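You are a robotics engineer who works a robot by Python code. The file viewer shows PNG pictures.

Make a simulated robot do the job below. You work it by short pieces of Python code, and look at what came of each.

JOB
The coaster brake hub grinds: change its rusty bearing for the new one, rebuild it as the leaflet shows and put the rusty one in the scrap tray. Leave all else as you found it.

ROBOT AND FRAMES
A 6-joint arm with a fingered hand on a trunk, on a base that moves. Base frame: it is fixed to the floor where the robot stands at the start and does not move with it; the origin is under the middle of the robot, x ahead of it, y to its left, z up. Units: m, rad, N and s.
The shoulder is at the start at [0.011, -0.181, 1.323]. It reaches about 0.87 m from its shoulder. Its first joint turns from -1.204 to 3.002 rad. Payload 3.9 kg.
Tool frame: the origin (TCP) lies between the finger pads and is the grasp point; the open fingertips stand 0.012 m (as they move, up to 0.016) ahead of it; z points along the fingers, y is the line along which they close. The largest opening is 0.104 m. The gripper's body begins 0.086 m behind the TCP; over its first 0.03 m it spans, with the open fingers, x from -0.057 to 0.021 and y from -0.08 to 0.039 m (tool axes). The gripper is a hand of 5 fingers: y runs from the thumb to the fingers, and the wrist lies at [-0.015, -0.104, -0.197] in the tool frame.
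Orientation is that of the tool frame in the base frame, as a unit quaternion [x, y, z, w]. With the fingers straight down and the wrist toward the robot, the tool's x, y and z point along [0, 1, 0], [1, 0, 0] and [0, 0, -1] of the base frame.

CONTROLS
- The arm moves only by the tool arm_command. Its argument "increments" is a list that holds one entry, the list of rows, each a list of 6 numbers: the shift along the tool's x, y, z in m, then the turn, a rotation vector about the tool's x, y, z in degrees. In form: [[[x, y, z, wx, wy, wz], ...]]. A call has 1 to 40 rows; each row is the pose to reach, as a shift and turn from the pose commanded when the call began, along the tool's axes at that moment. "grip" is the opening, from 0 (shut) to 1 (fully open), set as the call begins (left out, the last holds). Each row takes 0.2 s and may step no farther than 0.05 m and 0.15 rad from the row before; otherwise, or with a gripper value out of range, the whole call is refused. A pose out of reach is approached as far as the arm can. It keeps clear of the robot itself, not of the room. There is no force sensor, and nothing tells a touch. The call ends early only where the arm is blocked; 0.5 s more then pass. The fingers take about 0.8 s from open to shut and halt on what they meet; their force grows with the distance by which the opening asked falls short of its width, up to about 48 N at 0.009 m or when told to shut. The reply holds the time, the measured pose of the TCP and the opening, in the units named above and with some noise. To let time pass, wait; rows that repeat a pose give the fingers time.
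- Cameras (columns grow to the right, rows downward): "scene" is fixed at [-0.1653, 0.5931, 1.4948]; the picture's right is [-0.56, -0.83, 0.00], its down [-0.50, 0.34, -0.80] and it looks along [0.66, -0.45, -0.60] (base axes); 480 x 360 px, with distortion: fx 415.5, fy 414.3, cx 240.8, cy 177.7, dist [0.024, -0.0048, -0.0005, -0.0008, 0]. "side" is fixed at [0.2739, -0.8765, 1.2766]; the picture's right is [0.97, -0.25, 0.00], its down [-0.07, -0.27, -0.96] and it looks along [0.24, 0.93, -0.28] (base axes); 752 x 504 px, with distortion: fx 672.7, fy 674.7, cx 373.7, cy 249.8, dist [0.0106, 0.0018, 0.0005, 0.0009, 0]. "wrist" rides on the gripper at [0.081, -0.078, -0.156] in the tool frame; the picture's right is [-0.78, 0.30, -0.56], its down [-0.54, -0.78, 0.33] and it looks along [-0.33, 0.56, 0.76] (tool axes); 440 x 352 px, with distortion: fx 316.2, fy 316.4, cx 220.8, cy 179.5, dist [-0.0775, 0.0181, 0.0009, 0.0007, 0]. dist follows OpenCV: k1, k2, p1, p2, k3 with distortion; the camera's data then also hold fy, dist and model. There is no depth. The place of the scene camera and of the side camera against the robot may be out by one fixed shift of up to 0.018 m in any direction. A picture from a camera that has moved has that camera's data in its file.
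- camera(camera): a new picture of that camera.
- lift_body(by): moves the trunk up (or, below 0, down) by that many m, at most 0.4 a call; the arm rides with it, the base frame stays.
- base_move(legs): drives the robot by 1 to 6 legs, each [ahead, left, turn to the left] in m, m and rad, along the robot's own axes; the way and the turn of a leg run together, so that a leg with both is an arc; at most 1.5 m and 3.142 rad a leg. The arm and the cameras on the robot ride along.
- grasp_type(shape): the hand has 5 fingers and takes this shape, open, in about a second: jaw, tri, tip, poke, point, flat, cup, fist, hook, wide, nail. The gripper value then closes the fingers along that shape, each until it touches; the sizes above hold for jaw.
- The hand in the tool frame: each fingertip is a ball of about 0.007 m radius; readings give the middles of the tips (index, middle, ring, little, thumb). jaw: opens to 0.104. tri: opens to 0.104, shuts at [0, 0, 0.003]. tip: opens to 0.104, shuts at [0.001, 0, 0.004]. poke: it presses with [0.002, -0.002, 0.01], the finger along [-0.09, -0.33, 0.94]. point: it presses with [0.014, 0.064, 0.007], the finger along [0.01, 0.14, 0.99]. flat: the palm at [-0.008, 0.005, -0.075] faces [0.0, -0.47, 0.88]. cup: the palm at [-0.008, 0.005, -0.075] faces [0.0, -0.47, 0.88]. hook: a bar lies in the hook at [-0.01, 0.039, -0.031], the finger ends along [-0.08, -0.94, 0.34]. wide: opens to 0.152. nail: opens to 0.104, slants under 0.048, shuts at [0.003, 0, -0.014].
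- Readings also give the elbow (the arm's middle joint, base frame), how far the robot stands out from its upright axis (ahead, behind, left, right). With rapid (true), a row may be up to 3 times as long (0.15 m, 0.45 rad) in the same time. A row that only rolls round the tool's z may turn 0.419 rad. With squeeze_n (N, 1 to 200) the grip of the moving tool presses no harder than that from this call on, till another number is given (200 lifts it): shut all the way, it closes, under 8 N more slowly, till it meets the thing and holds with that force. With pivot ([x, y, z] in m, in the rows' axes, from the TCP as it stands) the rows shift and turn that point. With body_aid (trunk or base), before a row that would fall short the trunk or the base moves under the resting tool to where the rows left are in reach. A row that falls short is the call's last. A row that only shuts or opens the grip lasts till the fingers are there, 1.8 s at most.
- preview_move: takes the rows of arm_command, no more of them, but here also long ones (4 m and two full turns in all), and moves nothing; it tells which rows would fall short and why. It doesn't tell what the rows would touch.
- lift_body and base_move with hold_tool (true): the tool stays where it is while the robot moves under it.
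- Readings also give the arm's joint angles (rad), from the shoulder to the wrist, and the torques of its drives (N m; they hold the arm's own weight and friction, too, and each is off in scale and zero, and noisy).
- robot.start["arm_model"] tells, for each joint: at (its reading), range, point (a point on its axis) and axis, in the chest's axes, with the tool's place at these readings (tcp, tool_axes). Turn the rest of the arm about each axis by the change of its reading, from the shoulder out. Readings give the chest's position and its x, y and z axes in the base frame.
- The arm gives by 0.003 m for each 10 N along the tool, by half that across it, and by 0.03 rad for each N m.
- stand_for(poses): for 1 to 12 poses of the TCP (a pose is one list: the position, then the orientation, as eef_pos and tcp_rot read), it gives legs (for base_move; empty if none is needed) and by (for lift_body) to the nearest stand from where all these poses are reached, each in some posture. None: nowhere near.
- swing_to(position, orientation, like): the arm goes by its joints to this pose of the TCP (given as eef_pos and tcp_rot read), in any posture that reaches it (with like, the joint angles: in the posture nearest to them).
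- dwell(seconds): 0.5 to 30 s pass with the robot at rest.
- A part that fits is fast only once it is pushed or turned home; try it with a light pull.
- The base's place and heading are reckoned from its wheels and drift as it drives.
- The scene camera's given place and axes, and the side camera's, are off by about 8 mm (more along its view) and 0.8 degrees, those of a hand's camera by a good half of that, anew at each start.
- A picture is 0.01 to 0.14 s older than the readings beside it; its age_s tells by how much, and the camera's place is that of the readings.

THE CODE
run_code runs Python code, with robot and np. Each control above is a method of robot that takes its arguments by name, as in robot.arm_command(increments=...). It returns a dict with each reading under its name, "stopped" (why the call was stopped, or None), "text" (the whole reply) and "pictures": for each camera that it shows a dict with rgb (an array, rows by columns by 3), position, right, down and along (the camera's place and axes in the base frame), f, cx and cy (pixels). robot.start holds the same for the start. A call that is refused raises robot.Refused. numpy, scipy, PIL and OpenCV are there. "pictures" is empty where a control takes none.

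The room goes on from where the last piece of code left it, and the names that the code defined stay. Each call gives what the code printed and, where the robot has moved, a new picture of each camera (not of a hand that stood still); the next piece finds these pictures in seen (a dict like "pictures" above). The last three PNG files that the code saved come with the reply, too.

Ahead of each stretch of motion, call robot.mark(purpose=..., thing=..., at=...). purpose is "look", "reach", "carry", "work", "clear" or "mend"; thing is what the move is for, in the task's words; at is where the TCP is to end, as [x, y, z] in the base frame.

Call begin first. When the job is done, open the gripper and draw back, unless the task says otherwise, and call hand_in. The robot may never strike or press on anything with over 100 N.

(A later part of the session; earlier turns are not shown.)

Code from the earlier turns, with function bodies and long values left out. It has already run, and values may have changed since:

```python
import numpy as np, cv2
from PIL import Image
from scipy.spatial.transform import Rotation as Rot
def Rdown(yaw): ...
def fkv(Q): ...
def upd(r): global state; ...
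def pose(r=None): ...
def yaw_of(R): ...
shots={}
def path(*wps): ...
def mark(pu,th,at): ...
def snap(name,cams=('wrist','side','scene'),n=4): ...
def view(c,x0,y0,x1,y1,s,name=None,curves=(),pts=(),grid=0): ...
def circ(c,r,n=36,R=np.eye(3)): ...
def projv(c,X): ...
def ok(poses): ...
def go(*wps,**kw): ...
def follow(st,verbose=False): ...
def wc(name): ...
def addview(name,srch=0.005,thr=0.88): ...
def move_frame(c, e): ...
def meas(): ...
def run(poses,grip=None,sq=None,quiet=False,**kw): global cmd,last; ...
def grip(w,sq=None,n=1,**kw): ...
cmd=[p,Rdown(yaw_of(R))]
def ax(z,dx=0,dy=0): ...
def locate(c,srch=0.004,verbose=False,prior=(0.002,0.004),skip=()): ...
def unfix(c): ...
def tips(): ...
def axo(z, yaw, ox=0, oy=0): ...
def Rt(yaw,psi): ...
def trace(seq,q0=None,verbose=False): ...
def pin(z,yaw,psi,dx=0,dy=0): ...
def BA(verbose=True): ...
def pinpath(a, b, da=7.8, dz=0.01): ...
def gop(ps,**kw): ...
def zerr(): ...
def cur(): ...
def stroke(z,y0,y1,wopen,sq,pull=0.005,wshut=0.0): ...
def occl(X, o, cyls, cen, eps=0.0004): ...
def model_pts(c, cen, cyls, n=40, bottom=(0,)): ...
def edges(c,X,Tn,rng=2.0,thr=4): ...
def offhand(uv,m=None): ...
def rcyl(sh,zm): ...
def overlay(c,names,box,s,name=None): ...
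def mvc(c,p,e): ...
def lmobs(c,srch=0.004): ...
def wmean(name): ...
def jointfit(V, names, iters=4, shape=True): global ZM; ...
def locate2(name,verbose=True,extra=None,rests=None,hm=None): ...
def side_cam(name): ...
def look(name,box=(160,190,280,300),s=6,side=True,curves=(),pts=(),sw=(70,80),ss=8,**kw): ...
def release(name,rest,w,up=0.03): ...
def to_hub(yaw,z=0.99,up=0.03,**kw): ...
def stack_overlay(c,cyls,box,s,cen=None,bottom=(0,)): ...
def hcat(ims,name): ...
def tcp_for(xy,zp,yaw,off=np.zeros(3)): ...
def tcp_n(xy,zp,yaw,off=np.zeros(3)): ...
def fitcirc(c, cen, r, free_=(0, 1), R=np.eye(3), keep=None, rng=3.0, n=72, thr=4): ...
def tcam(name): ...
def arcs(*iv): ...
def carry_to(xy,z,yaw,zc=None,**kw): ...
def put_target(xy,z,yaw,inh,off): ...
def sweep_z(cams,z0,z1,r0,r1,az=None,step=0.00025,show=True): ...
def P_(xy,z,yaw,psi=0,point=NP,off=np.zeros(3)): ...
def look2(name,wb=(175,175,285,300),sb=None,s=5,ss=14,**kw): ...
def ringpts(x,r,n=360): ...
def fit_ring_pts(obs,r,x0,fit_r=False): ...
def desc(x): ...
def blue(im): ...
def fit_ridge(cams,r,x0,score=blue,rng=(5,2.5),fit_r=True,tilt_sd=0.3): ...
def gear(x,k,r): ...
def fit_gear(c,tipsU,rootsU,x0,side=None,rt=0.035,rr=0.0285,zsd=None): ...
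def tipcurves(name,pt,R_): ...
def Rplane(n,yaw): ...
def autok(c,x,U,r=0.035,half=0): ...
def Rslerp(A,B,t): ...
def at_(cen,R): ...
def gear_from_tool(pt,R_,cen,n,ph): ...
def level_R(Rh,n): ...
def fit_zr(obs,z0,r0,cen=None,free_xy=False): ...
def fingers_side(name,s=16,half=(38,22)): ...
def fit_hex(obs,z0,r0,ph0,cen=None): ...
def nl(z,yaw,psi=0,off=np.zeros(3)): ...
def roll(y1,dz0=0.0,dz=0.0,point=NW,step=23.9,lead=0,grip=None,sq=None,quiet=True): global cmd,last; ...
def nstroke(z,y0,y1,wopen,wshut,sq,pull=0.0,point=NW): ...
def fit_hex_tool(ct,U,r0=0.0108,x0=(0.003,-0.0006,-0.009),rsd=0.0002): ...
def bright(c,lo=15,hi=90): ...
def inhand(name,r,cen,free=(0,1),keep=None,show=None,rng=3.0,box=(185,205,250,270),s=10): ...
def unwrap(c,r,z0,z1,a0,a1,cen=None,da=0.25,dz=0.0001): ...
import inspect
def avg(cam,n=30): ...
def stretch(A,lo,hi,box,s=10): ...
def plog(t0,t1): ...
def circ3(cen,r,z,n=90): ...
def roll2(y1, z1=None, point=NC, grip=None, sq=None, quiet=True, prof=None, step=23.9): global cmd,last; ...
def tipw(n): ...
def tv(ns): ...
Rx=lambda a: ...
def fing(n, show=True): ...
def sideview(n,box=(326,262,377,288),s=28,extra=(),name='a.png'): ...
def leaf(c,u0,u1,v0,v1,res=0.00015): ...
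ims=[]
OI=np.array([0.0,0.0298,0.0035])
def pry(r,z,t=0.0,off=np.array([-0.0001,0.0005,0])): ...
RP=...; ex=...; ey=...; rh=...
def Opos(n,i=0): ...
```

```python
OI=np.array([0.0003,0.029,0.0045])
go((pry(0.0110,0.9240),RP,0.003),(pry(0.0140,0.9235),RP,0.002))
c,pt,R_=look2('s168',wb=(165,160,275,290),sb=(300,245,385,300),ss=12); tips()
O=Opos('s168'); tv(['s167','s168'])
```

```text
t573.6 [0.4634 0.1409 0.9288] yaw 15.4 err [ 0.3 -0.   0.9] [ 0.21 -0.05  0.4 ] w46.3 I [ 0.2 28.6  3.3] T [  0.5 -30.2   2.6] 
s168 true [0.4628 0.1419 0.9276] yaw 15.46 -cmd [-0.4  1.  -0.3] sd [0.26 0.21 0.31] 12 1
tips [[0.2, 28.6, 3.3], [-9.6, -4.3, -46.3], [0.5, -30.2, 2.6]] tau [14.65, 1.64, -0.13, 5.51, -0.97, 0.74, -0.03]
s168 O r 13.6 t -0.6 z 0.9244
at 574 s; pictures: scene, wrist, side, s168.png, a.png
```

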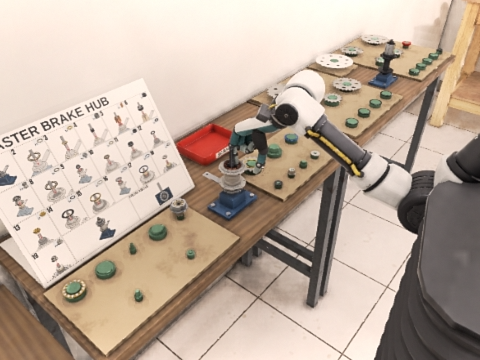

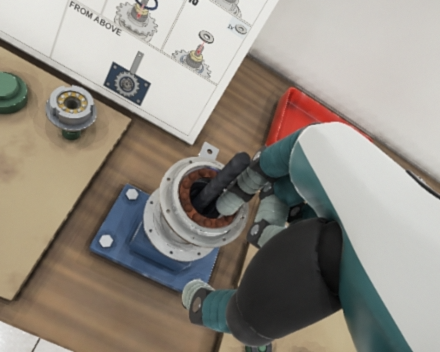

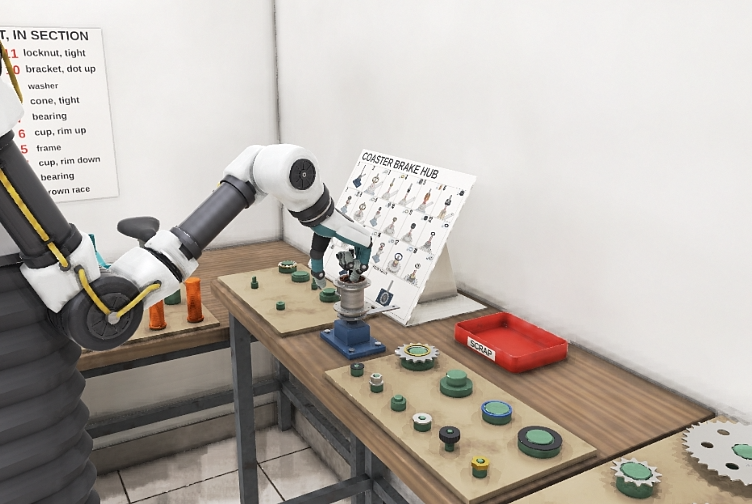

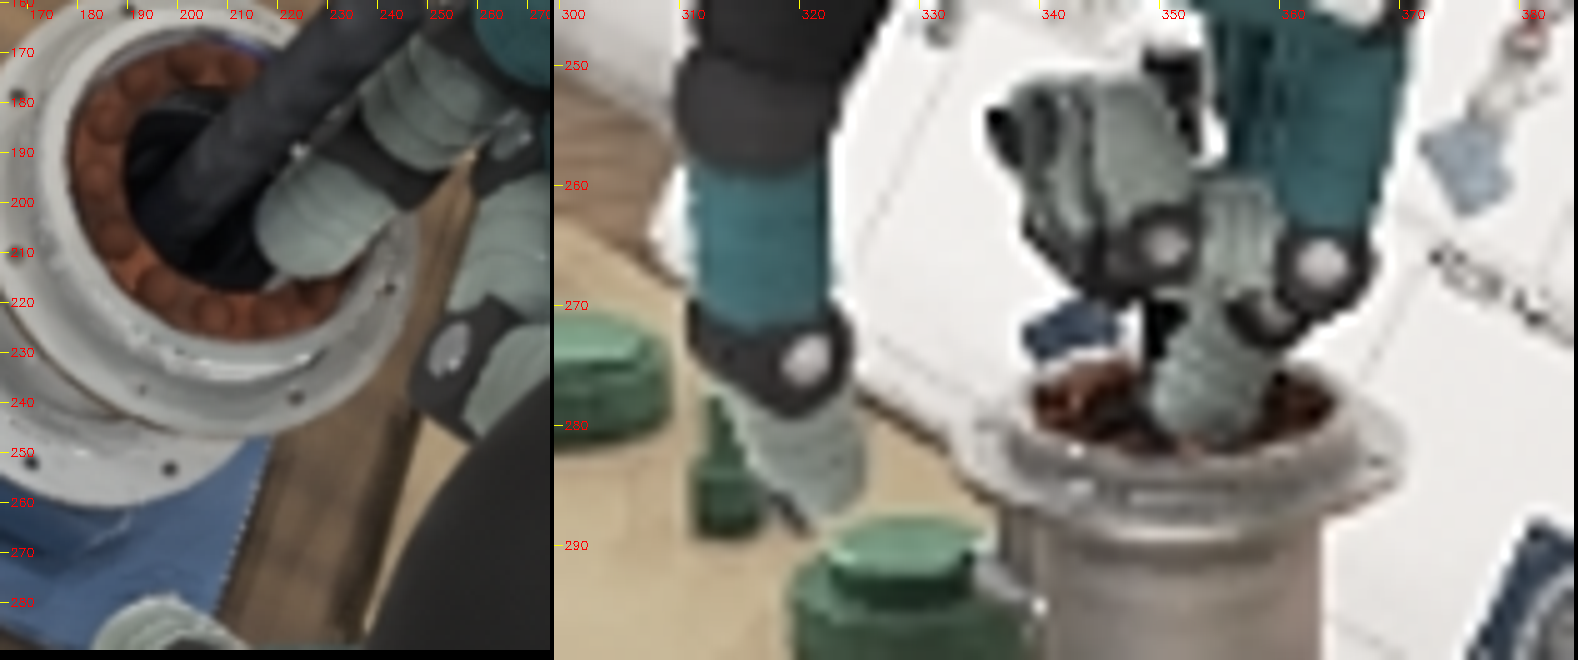

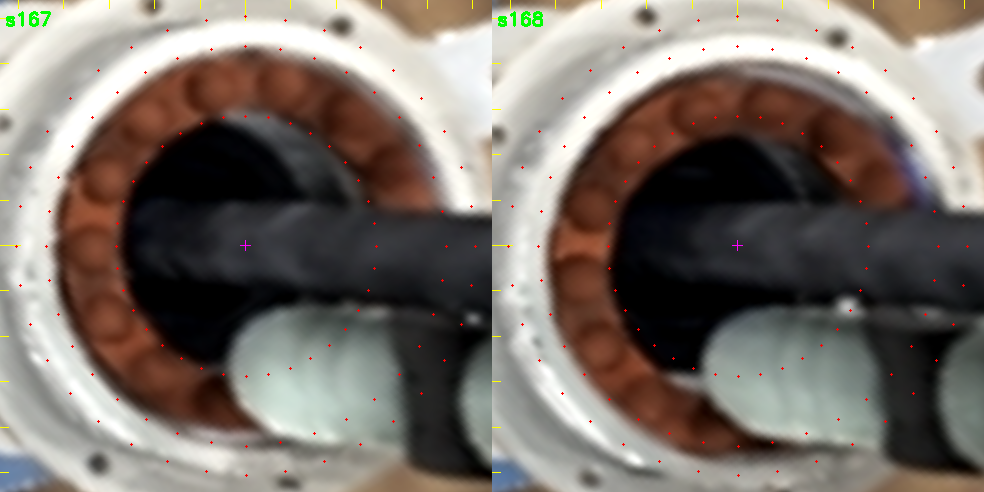

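```python
OI=np.array([0.0003,0.029,0.0038])
go((pry(0.0110,0.9228),RP,0.003),(pry(0.0106,0.9165),RP,0.002))
c,pt,R_=look2('s169',wb=(165,160,275,290),sb=(300,245,385,300),ss=12); tips()
O=Opos('s169'); tv(['s168','s169'])
```

```text
t574.9 [0.4626 0.1432 0.9222] yaw 15.4 err [-0.1 -1.2  2. ] [ 0.18 -0.23  0.43] w45.2 I [-0.3 30.3  3.7] T [  0.  -31.6   3. ] 
s169 true [0.4628 0.1445 0.9219] yaw 15.46 -cmd [0.1 0.1 1.7] sd [0.26 0.23 0.32] 12 1
tips [[-0.3, 30.3, 3.7], [-9.6, -4.3, -46.3], [0.0, -31.6, 3.0]] tau [12.87, 1.04, -0.12, 4.59, -0.88, 0.53, 0.01]
s169 O r 11.2 t 1.5 z 0.9183
at 575 s; pictures: scene, wrist, side, s169.png, a.png
```

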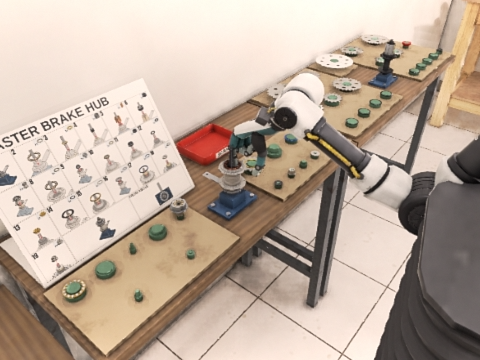

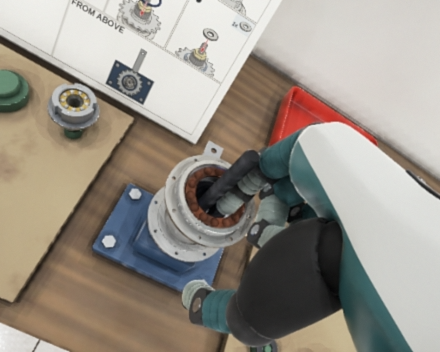

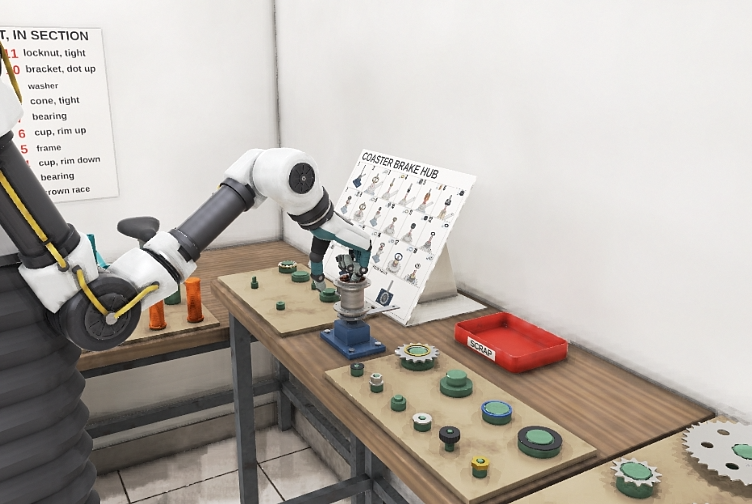

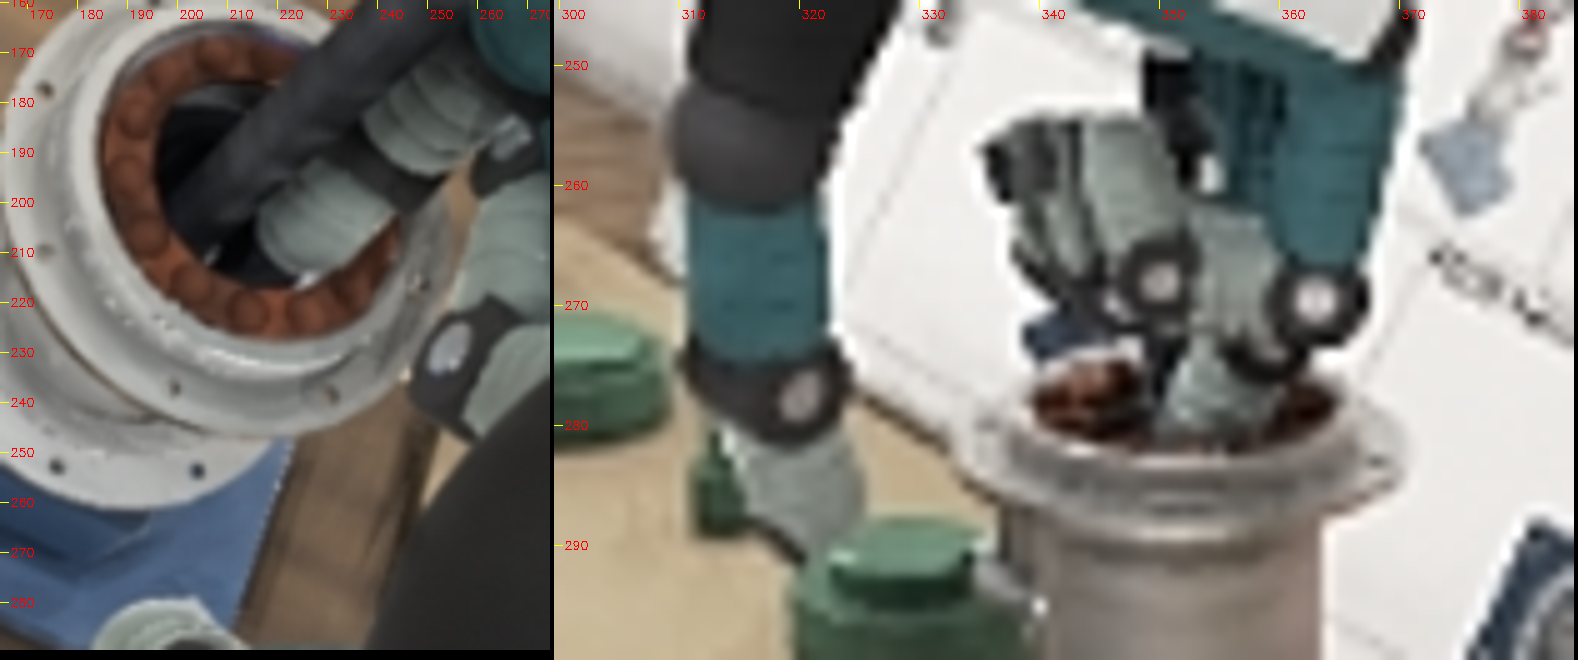

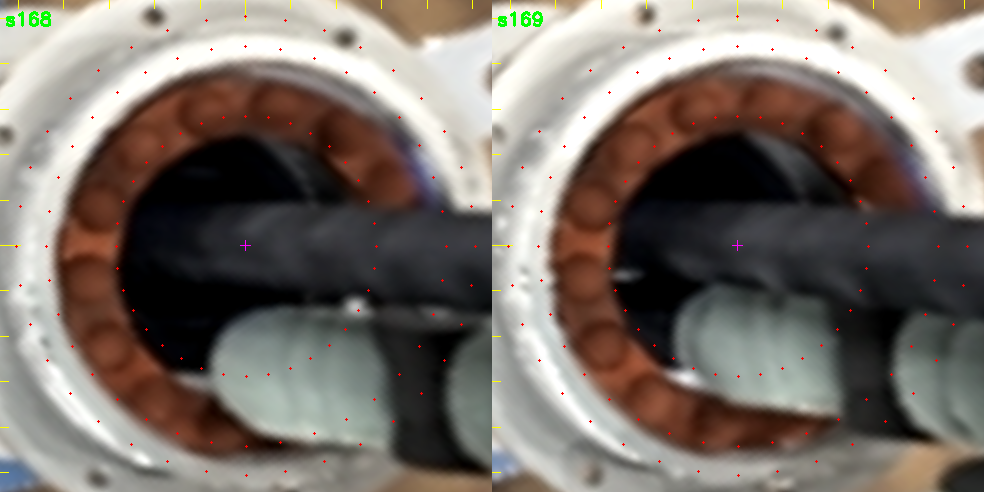

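```python
go((pry(0.0110,0.9140),RP,0.0015))
d=snap('s170',('wrist','side'),n=4); O=Opos('s170')
go((pry(0.0125,0.9170),RP,0.003),(pry(0.0135,0.9245),RP,0.004))
c,pt,R_=look2('s171',wb=(165,160,275,290),sb=(300,245,385,300),ss=12); tips()
O=Opos('s171'); tv(['s169','s170','s171'])
```

```text
t575.8 [0.4623 0.1443 0.9201] yaw 15.4 err [-0.5  0.3  2.4] [ 0.41 -0.57  0.42] w46.2 I [-0.3 30.3  3.7] T [  0.  -31.6   3. ] 
s170 O r 11.2 t 1.7 z 0.9177
t577.1 [0.4631 0.142  0.927 ] yaw 15.5 err [ 0.   0.4 -1.2] [ 0.29 -0.02  0.52] w44.3 I [-0.6 29.9  2.9] T [  0.  -31.6   3. ] 
s171 true [0.4629 0.1425 0.9273] yaw 15.60 -cmd [-0.2  0.9 -0.8] sd [0.23 0.19 0.29] 12 1
tips [[-0.6, 29.9, 2.9], [-9.6, -4.3, -46.3], [0.0, -31.6, 3.0]] tau [14.94, 1.83, -0.18, 5.46, -1.3, 0.6, -0.03]
s171 O r 13.7 t 0.9 z 0.9245
at 577 s; pictures: scene, wrist, side, s171.png, a.png
```

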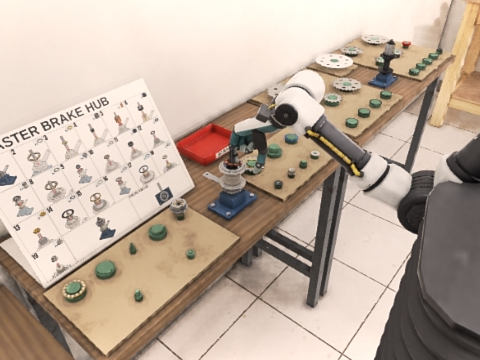

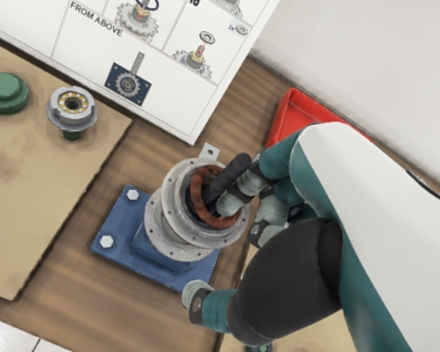

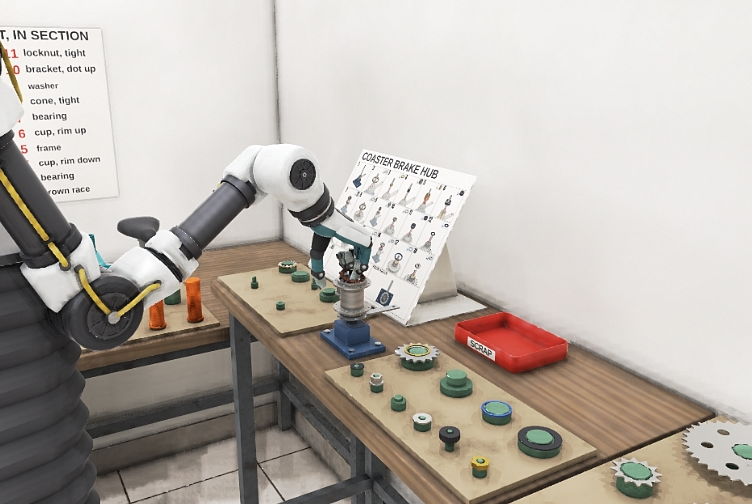

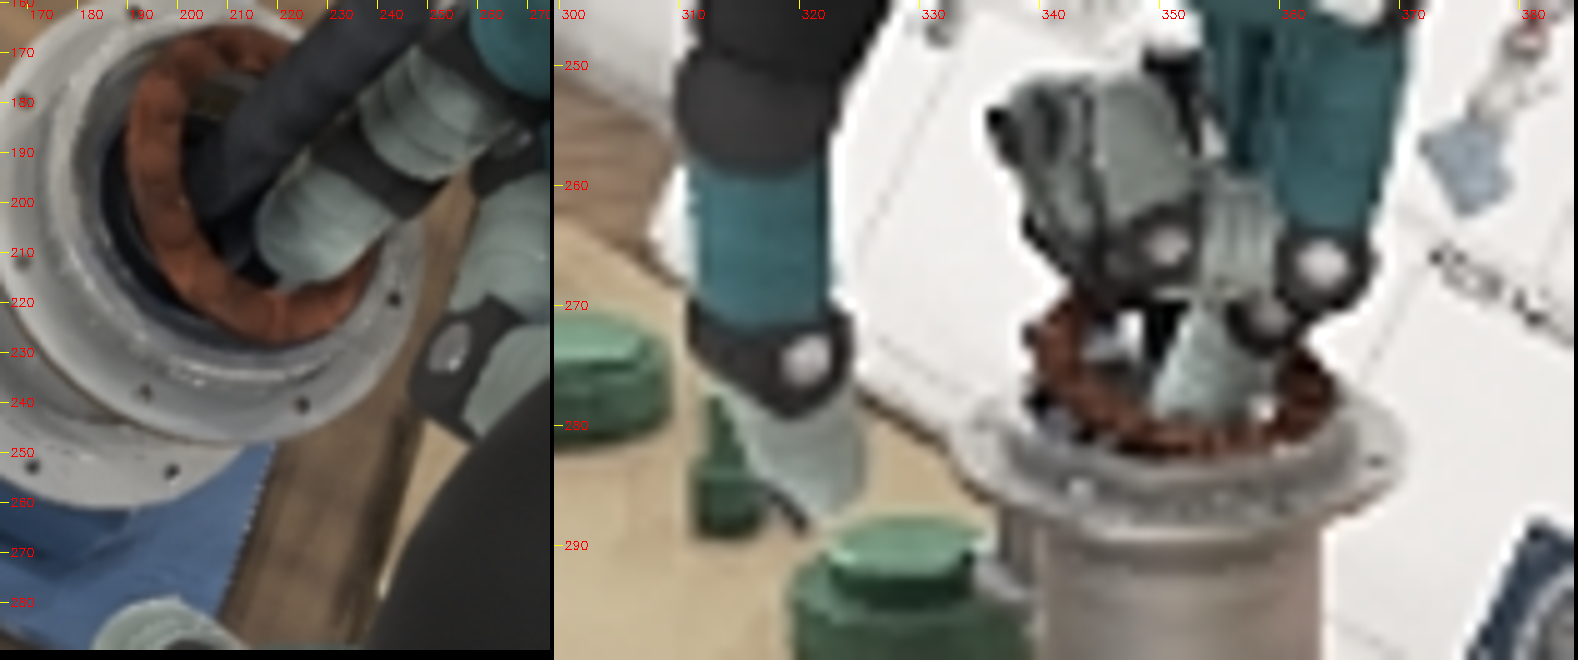

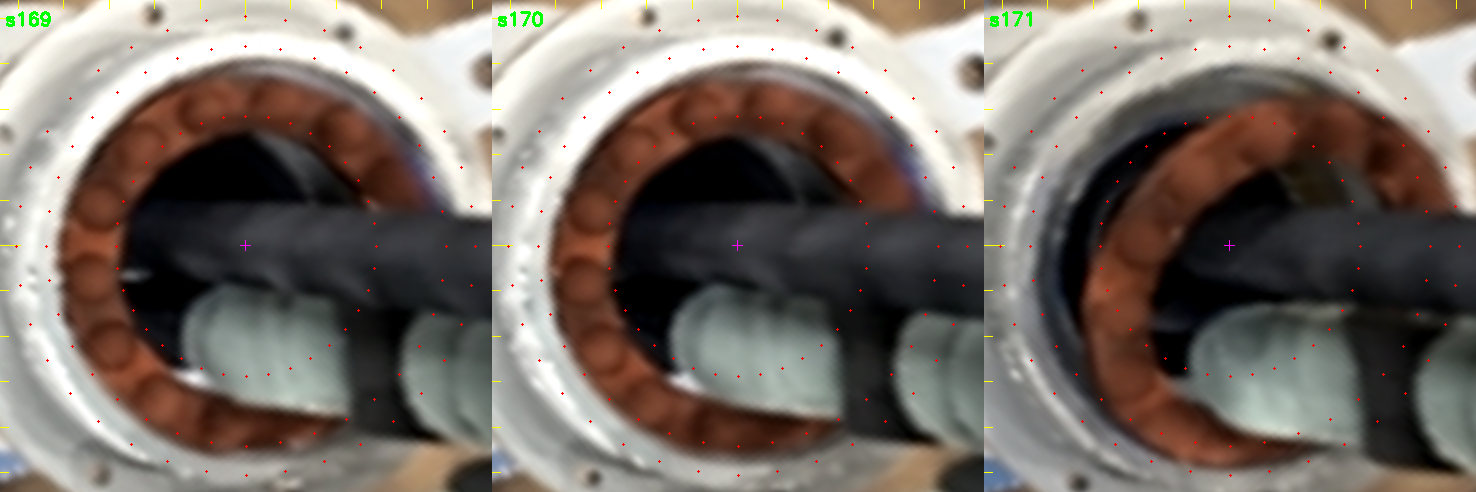

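```python
from scipy.optimize import minimize
def brown(rgb):
    f=rgb.astype(np.float32)+4; return np.clip((f[...,0]-f[...,1])/(f[...,0]+f[...,1])*4.5-0.6,0,1)*(f[...,0]<170)*((f[...,1]-f[...,2])/(f[...,0]+1)<0.2)
def ringR(x): return Rot.from_rotvec([x[3],x[4],0]).as_matrix()
def bpts(x,n=48):
    a=np.linspace(0,2*np.pi,n,endpoint=False); P=[]
    for r,h in ((0.0155,0.0016),(0.0200,0.0016),(0.0177,0.003),(0.0155,-0.0016),(0.0200,-0.0016)):
        P.append(np.c_[r*np.cos(a),r*np.sin(a),np.full(n,h)])
    return np.vstack(P)@ringR(x).T+x[:3]
def fitb(n,x0,col=brown,show='a.png',wb=None,sb=(325,255,380,295)):
    cw=locate2(n,verbose=False)[0]; cd=side_cam(n); maps=[cv2.GaussianBlur(col(k['rgb']).astype(np.float32),(0,0),s_) for k,s_ in ((cw,1.2),(cd,0.7))]
    from scipy.ndimage import map_coordinates
    def f(y):
        x=y*[1e-3,1e-3,1e-3,0.04,0.04]; X=bpts(x); return -sum(w*map_coordinates(m,projv(k,X).T[::-1],order=1).mean() for k,m,w in ((cw,maps[0],1),(cd,maps[1],1)))
    best=None
    rng=np.random.default_rng(0)
    for i in range(6):
        y0=np.array(x0)/[1e-3,1e-3,1e-3,0.04,0.04]+rng.normal(0,1.5,5)*(i>0)
        s=minimize(f,y0,method='Nelder-Mead',options=dict(initial_simplex=y0+np.vstack([np.zeros(5),np.eye(5)*1.5]),xatol=0.02,fatol=1e-4))
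        if best is None or s.fun<best.fun: best=s
    x=best.x*[1e-3,1e-3,1e-3,0.04,0.04]; nrm=ringR(x)[:,2]
    print(n,'centre-ax',((x[:3]-ax(0.9187))*1e3).round(1),'tilt %.1f'%np.degrees(np.arccos(nrm[2])),'high side az %.0f'%np.degrees(np.arctan2(-nrm[1],-nrm[0])),'score %.2f'%-best.fun)
    if show:
        cur_=[(circ(x[:3]+nrm*0.0016,r,60,ringR(x)),(0,255,0)) for r in (0.0143,0.021)]
        u=projv(cw,x[:3]).round().astype(int); wb=wb or (u[0]-50,u[1]-50,u[0]+50,u[1]+50)
        hcat([view(cw,*wb,7,curves=cur_),view(cd,*sb,16,curves=cur_)],show)
    return x
d=snap('s172',('wrist','side'),n=8)
xB=fitb('s172',np.r_[ax(0.923,0,-0.002),0.25,0.1])
```

```text
s172 centre-ax [ 0.5 -3.8  4. ] tilt 19.8 high side az 124 score 0.35
at 577 s; pictures: a.png
```

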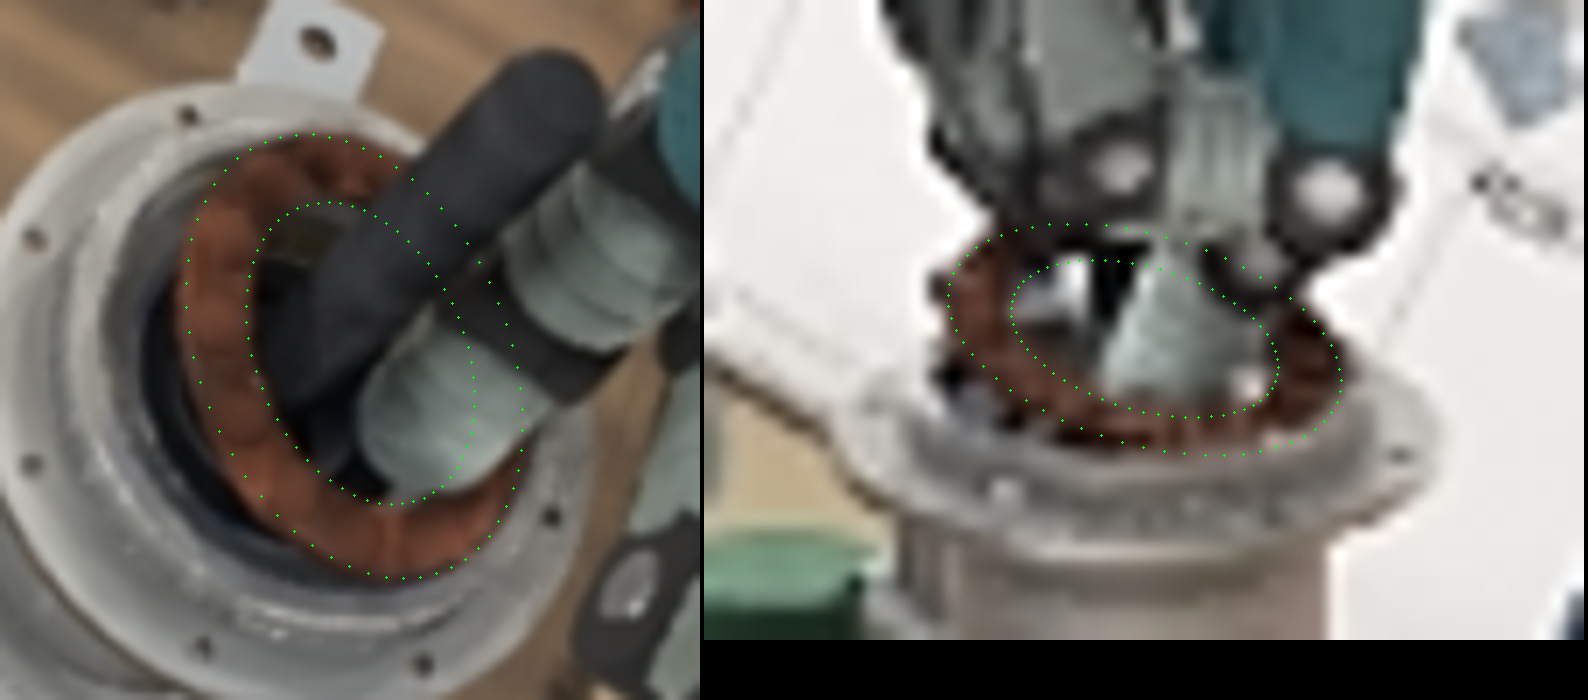

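```python
Ow=cmd[0]+cmd[1]@np.array([0.0003,0.0299,0.0038])   # commanded place of the index tip
def holdI(w,a,dO=np.zeros(3),n=3,sq=200,yaw=15):
    global Ow
    Ow=Ow+dO; R=Rt(yaw,10)@Rx(a); yI=(w+0.0147)/2
    p=Ow-R@np.array([0.0003,yI,0.0038])
    ps=[(cmd[0]+(p-cmd[0])*k/n,Rslerp(cmd[1],R,k/n)) for k in range(1,n+1)]
    return run(ps,grip=w,sq=sq)
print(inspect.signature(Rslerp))
holdI(0.036,1.5); d=snap('s173',('wrist','side'),n=3); xB=fitb('s173',xB); O=Opos('s173')
```

```text
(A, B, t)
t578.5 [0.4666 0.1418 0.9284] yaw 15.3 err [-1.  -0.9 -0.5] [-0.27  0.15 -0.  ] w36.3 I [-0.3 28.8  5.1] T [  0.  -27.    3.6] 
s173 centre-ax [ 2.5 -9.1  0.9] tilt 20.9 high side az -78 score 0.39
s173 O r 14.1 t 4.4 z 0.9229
at 579 s; pictures: scene, wrist, side, a.png
```

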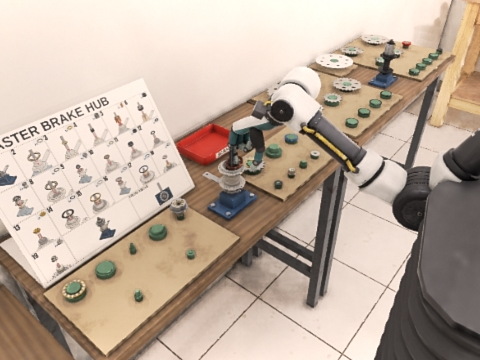

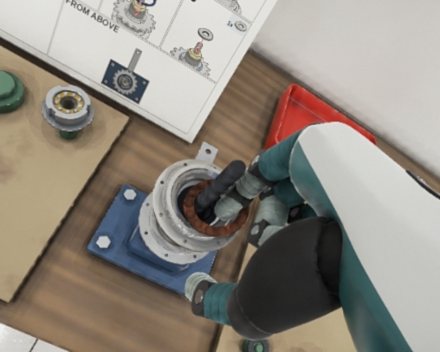

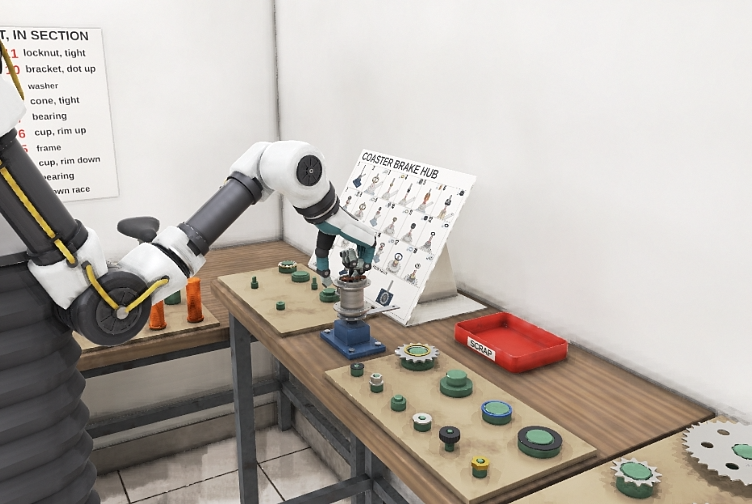

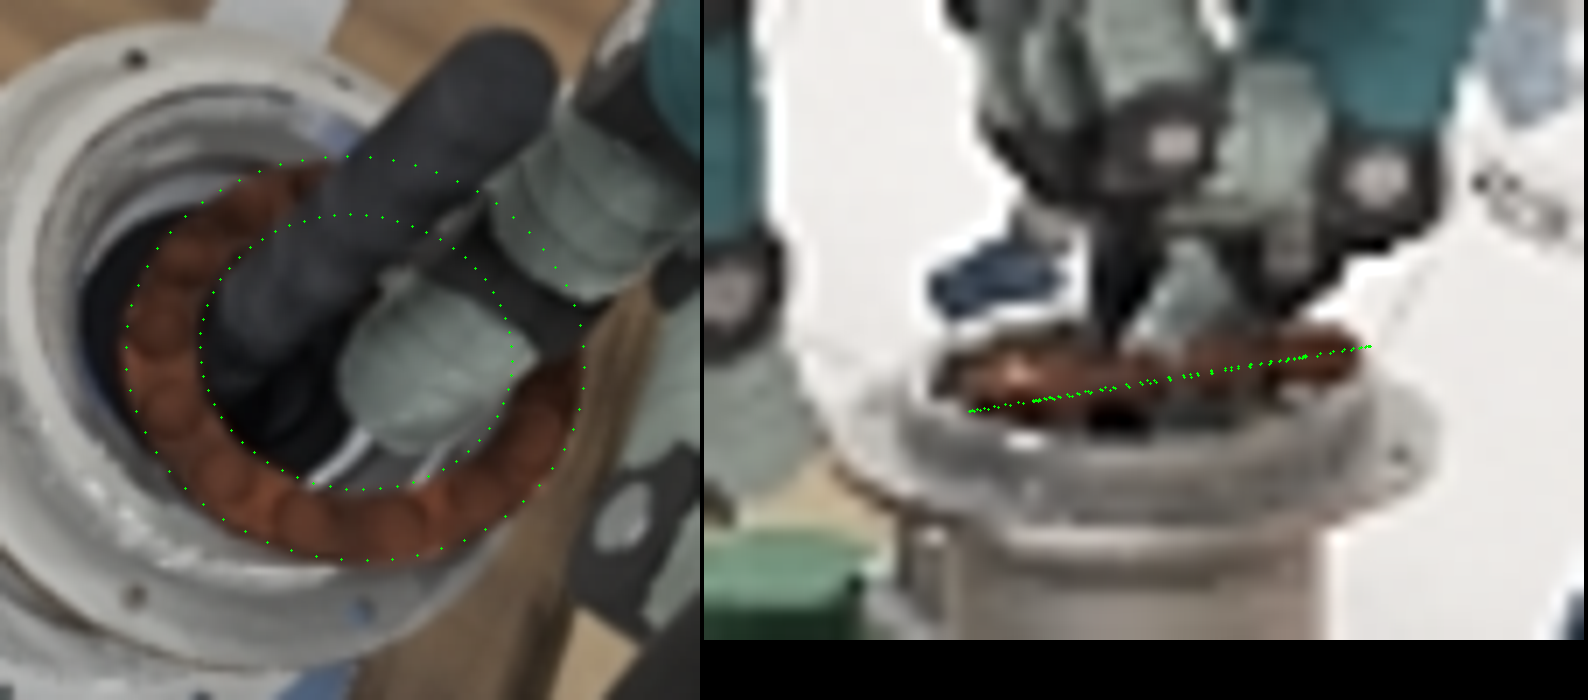

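```python
import inspect
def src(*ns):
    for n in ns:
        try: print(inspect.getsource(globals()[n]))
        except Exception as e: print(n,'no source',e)
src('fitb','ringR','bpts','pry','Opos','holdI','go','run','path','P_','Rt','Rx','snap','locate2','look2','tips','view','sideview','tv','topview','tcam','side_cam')
```

```text
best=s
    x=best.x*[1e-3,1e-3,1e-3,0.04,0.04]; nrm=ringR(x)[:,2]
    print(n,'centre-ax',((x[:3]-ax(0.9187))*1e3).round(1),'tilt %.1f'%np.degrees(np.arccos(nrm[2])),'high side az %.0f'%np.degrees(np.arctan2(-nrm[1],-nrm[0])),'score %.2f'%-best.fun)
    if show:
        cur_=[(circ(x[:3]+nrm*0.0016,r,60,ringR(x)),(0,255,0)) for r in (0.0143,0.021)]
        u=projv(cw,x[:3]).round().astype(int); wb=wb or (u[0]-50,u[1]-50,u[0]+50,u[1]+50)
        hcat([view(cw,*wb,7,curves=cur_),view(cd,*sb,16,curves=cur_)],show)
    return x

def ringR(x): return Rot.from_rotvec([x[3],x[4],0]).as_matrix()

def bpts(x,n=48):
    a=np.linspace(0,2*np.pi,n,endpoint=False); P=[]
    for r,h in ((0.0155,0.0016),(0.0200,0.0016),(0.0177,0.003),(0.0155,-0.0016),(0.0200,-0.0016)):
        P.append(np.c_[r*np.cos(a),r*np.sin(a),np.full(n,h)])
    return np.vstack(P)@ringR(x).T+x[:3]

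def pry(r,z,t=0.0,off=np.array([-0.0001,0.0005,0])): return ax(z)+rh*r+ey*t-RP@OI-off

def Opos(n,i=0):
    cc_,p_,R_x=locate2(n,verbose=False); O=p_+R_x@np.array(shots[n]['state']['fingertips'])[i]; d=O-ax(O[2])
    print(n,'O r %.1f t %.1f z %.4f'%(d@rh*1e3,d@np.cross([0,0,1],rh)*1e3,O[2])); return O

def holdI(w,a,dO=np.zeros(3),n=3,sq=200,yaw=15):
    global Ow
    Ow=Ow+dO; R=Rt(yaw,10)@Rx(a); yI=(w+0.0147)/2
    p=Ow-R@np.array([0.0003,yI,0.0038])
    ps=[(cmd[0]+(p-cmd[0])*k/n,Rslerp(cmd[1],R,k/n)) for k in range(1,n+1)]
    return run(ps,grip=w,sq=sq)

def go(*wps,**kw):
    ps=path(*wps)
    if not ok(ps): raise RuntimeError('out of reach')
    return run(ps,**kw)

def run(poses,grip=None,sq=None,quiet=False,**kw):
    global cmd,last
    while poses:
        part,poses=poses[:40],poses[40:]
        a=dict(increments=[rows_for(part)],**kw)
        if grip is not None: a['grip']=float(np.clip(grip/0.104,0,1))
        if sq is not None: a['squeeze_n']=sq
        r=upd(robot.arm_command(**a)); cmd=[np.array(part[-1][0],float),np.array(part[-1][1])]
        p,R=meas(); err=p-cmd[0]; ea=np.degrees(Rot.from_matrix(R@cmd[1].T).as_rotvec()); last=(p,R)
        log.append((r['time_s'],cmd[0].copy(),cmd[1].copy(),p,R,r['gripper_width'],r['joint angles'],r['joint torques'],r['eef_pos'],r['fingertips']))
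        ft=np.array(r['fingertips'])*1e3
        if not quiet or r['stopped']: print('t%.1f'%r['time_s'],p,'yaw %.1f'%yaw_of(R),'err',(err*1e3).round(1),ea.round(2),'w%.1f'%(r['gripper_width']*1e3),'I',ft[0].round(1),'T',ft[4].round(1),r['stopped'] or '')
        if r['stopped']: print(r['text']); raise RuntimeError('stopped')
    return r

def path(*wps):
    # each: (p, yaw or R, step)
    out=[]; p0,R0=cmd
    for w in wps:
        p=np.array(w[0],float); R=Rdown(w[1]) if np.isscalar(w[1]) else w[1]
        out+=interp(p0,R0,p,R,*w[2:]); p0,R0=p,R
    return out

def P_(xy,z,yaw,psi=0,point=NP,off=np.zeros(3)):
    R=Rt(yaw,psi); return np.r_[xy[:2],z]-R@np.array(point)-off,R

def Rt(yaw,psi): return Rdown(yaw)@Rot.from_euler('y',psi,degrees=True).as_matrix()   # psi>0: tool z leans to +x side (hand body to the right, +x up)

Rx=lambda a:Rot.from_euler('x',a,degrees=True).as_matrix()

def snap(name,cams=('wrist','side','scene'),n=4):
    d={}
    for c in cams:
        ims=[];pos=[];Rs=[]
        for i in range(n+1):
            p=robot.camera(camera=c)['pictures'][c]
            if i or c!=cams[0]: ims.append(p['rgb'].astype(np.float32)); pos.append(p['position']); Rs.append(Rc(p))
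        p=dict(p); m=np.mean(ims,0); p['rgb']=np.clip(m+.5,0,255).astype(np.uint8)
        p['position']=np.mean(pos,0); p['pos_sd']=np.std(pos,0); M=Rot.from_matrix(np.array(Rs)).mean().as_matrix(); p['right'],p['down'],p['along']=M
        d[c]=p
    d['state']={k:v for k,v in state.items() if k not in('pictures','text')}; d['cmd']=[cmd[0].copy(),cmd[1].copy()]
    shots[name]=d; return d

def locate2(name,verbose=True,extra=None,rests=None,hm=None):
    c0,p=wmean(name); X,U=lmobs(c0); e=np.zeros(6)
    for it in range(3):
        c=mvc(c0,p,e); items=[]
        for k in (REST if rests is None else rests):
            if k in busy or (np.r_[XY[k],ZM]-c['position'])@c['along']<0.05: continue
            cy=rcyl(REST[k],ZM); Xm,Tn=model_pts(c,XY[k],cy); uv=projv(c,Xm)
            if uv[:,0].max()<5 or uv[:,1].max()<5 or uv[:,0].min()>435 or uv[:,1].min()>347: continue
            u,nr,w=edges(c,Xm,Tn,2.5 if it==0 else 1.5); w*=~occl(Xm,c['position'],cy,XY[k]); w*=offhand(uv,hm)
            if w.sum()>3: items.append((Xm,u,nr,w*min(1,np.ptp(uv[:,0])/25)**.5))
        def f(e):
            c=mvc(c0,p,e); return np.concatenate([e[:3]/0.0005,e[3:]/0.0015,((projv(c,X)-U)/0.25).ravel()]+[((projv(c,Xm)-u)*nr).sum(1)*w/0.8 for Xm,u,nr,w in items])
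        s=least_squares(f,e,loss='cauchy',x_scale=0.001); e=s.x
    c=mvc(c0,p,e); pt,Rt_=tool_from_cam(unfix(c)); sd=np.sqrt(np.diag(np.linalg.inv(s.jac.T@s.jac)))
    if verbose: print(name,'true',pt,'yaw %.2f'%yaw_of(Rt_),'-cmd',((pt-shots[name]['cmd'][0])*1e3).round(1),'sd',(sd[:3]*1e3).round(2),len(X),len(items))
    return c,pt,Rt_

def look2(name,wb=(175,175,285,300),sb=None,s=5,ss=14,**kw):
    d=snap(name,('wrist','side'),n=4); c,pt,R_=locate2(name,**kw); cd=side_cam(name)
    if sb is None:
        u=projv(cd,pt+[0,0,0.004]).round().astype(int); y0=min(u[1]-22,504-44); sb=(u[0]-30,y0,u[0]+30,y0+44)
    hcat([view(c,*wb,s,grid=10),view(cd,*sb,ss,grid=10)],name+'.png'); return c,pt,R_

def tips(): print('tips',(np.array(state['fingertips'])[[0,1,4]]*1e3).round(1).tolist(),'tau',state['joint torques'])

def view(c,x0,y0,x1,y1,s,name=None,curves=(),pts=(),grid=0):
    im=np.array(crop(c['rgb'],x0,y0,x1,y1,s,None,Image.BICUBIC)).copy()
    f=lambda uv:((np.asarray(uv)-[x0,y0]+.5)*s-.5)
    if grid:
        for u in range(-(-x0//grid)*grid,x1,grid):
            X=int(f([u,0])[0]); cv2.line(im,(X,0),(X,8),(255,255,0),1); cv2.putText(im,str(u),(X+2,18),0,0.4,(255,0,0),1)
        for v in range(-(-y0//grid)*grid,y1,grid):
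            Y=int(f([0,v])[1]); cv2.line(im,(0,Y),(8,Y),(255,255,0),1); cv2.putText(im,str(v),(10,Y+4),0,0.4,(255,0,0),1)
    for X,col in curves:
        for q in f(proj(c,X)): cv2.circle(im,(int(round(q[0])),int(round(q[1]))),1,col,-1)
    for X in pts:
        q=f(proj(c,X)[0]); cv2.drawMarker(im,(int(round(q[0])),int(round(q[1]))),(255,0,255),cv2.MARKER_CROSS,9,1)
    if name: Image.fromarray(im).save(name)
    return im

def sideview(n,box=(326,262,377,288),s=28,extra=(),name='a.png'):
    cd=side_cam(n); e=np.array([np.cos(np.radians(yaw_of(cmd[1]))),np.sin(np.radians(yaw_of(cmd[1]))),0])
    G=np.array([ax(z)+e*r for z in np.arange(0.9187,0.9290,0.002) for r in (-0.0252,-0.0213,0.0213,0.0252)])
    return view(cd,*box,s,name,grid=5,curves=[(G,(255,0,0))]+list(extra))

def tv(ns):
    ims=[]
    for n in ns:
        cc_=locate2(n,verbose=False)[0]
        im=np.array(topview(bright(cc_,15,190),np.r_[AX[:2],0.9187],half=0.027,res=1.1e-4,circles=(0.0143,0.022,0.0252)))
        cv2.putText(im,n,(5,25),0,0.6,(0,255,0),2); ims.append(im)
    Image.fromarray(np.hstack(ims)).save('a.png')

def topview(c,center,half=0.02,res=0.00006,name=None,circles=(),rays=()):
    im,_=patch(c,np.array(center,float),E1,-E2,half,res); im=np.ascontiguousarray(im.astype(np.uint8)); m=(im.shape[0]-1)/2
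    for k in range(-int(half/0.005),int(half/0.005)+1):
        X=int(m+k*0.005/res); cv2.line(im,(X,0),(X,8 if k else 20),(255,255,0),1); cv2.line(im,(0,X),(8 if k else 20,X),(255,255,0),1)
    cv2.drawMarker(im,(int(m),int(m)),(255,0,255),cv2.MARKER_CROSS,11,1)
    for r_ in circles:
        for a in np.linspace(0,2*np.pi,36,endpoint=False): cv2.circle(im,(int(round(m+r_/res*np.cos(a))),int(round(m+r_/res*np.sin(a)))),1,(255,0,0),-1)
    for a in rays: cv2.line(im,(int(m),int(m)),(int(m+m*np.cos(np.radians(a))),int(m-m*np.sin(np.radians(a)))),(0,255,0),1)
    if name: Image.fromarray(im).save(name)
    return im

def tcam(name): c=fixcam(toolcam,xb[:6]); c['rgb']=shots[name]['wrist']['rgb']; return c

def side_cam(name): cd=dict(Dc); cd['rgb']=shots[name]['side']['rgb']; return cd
at 579 s; pictures: none, as the robot has not moved
```

```python
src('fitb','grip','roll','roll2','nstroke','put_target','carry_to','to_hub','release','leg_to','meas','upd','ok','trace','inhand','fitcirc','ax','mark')
d=snap('s174',n=8)
xB2=fitb('s174',xB)
Opos('s174'); tips()
Image.fromarray(d['wrist']['rgb']).resize((880,704),Image.BICUBIC).save('b.png')
sideview('s174',box=(322,250,382,292),s=22,name='c.png');
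```

```text
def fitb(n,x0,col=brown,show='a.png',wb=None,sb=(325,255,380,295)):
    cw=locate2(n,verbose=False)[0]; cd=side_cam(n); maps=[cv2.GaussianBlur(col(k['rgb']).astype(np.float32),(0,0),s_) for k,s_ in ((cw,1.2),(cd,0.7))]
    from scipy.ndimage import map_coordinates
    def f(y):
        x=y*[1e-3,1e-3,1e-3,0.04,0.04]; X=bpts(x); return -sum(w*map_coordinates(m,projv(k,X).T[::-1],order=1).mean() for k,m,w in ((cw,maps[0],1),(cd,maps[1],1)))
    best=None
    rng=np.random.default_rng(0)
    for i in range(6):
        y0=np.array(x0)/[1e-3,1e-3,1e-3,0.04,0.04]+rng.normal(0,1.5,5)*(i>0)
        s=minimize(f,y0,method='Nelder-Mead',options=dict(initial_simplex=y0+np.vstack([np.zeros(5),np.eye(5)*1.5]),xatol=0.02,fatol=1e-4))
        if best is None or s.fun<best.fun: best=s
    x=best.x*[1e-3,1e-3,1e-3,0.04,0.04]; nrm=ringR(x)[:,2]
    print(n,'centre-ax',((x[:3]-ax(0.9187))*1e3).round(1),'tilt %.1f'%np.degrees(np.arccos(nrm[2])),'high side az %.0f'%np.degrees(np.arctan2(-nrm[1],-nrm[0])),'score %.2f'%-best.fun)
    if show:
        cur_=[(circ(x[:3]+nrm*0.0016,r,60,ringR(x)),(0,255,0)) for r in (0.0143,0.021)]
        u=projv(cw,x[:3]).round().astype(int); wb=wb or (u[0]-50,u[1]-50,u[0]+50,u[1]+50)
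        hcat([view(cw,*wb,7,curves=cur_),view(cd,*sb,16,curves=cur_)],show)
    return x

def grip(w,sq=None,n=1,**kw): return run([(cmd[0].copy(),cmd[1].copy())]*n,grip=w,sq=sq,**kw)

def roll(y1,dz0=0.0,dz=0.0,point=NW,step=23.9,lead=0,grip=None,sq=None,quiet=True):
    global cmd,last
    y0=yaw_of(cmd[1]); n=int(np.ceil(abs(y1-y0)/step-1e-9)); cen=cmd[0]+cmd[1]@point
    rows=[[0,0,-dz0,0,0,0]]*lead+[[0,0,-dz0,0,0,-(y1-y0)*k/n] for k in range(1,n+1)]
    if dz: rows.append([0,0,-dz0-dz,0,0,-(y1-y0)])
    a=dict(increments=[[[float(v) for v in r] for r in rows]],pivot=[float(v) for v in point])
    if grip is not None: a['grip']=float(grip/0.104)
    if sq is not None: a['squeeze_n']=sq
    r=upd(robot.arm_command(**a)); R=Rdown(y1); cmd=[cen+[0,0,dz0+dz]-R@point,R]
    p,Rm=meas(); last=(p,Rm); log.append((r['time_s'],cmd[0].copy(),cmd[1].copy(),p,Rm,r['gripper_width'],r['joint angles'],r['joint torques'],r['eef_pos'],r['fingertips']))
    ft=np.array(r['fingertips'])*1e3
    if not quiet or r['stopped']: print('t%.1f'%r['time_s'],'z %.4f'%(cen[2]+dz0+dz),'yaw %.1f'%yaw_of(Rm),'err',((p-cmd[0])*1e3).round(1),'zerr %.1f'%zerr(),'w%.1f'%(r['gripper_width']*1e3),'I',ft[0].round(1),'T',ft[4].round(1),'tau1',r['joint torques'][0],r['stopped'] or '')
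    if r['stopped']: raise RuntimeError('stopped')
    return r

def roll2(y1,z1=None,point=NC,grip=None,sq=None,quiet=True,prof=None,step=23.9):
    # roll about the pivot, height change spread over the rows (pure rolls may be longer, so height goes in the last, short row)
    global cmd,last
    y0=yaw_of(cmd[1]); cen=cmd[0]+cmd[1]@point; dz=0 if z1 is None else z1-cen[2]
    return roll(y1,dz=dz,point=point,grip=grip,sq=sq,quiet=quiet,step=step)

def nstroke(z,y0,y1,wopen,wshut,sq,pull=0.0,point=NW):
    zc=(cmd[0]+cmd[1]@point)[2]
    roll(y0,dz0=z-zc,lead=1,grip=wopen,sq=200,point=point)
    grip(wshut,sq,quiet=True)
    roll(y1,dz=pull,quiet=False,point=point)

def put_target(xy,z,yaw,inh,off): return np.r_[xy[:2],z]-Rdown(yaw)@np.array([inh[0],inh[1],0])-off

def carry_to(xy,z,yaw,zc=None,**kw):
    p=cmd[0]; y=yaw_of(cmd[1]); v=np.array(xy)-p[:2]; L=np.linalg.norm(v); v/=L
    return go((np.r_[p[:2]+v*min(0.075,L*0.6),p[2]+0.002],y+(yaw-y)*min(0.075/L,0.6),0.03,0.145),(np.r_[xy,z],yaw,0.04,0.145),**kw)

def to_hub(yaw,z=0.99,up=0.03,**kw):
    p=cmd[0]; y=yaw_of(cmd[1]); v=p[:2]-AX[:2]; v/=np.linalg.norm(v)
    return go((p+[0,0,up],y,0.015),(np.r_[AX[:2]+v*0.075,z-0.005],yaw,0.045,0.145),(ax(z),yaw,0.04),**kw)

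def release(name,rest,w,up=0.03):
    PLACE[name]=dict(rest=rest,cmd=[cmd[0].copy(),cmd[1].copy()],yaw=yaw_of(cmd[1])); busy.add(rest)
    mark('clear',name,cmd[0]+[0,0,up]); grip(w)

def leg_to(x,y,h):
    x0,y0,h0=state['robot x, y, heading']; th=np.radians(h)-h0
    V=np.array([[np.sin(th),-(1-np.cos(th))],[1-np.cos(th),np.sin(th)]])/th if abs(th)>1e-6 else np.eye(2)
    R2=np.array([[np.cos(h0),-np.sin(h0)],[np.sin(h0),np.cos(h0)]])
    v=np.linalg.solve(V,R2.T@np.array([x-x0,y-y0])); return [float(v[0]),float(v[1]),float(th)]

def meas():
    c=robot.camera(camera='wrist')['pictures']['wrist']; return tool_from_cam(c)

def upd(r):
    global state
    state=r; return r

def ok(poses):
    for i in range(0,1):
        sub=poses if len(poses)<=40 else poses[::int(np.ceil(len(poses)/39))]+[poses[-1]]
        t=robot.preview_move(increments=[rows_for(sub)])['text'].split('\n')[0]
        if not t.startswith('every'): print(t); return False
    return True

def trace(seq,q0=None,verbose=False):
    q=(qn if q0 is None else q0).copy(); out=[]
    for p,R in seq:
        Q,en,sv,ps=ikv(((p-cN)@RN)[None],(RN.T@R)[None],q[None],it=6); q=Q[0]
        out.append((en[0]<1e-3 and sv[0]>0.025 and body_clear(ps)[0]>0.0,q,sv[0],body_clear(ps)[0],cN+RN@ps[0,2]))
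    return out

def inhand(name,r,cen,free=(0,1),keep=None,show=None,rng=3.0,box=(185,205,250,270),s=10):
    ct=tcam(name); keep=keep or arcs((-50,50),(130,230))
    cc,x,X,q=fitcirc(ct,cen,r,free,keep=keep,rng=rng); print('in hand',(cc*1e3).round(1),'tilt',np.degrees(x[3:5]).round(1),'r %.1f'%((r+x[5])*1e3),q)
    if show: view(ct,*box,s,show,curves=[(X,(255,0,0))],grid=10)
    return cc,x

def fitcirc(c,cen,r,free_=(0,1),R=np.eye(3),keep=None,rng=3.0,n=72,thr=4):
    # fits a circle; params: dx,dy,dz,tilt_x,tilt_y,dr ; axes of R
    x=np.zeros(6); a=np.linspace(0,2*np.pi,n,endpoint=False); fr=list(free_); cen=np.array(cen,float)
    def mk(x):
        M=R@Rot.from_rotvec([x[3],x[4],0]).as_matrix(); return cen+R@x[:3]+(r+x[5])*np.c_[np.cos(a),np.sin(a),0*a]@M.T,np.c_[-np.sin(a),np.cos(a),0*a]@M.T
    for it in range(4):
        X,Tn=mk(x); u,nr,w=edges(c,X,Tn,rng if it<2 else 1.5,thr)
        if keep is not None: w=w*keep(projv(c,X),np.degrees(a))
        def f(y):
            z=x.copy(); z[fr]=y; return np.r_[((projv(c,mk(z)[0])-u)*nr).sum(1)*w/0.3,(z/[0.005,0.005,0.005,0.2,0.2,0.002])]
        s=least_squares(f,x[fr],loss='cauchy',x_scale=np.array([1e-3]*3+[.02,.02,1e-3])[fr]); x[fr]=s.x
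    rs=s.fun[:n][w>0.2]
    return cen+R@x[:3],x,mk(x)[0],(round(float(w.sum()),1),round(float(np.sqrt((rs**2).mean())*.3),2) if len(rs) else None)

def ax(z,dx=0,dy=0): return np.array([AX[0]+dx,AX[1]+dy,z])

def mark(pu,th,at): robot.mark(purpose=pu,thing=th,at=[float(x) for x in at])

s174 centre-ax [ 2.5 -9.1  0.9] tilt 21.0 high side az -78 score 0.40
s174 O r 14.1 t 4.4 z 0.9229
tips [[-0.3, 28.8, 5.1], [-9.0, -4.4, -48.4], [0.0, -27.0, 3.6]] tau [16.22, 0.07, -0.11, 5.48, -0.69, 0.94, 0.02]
at 579 s; pictures: a.png, b.png, c.png
```

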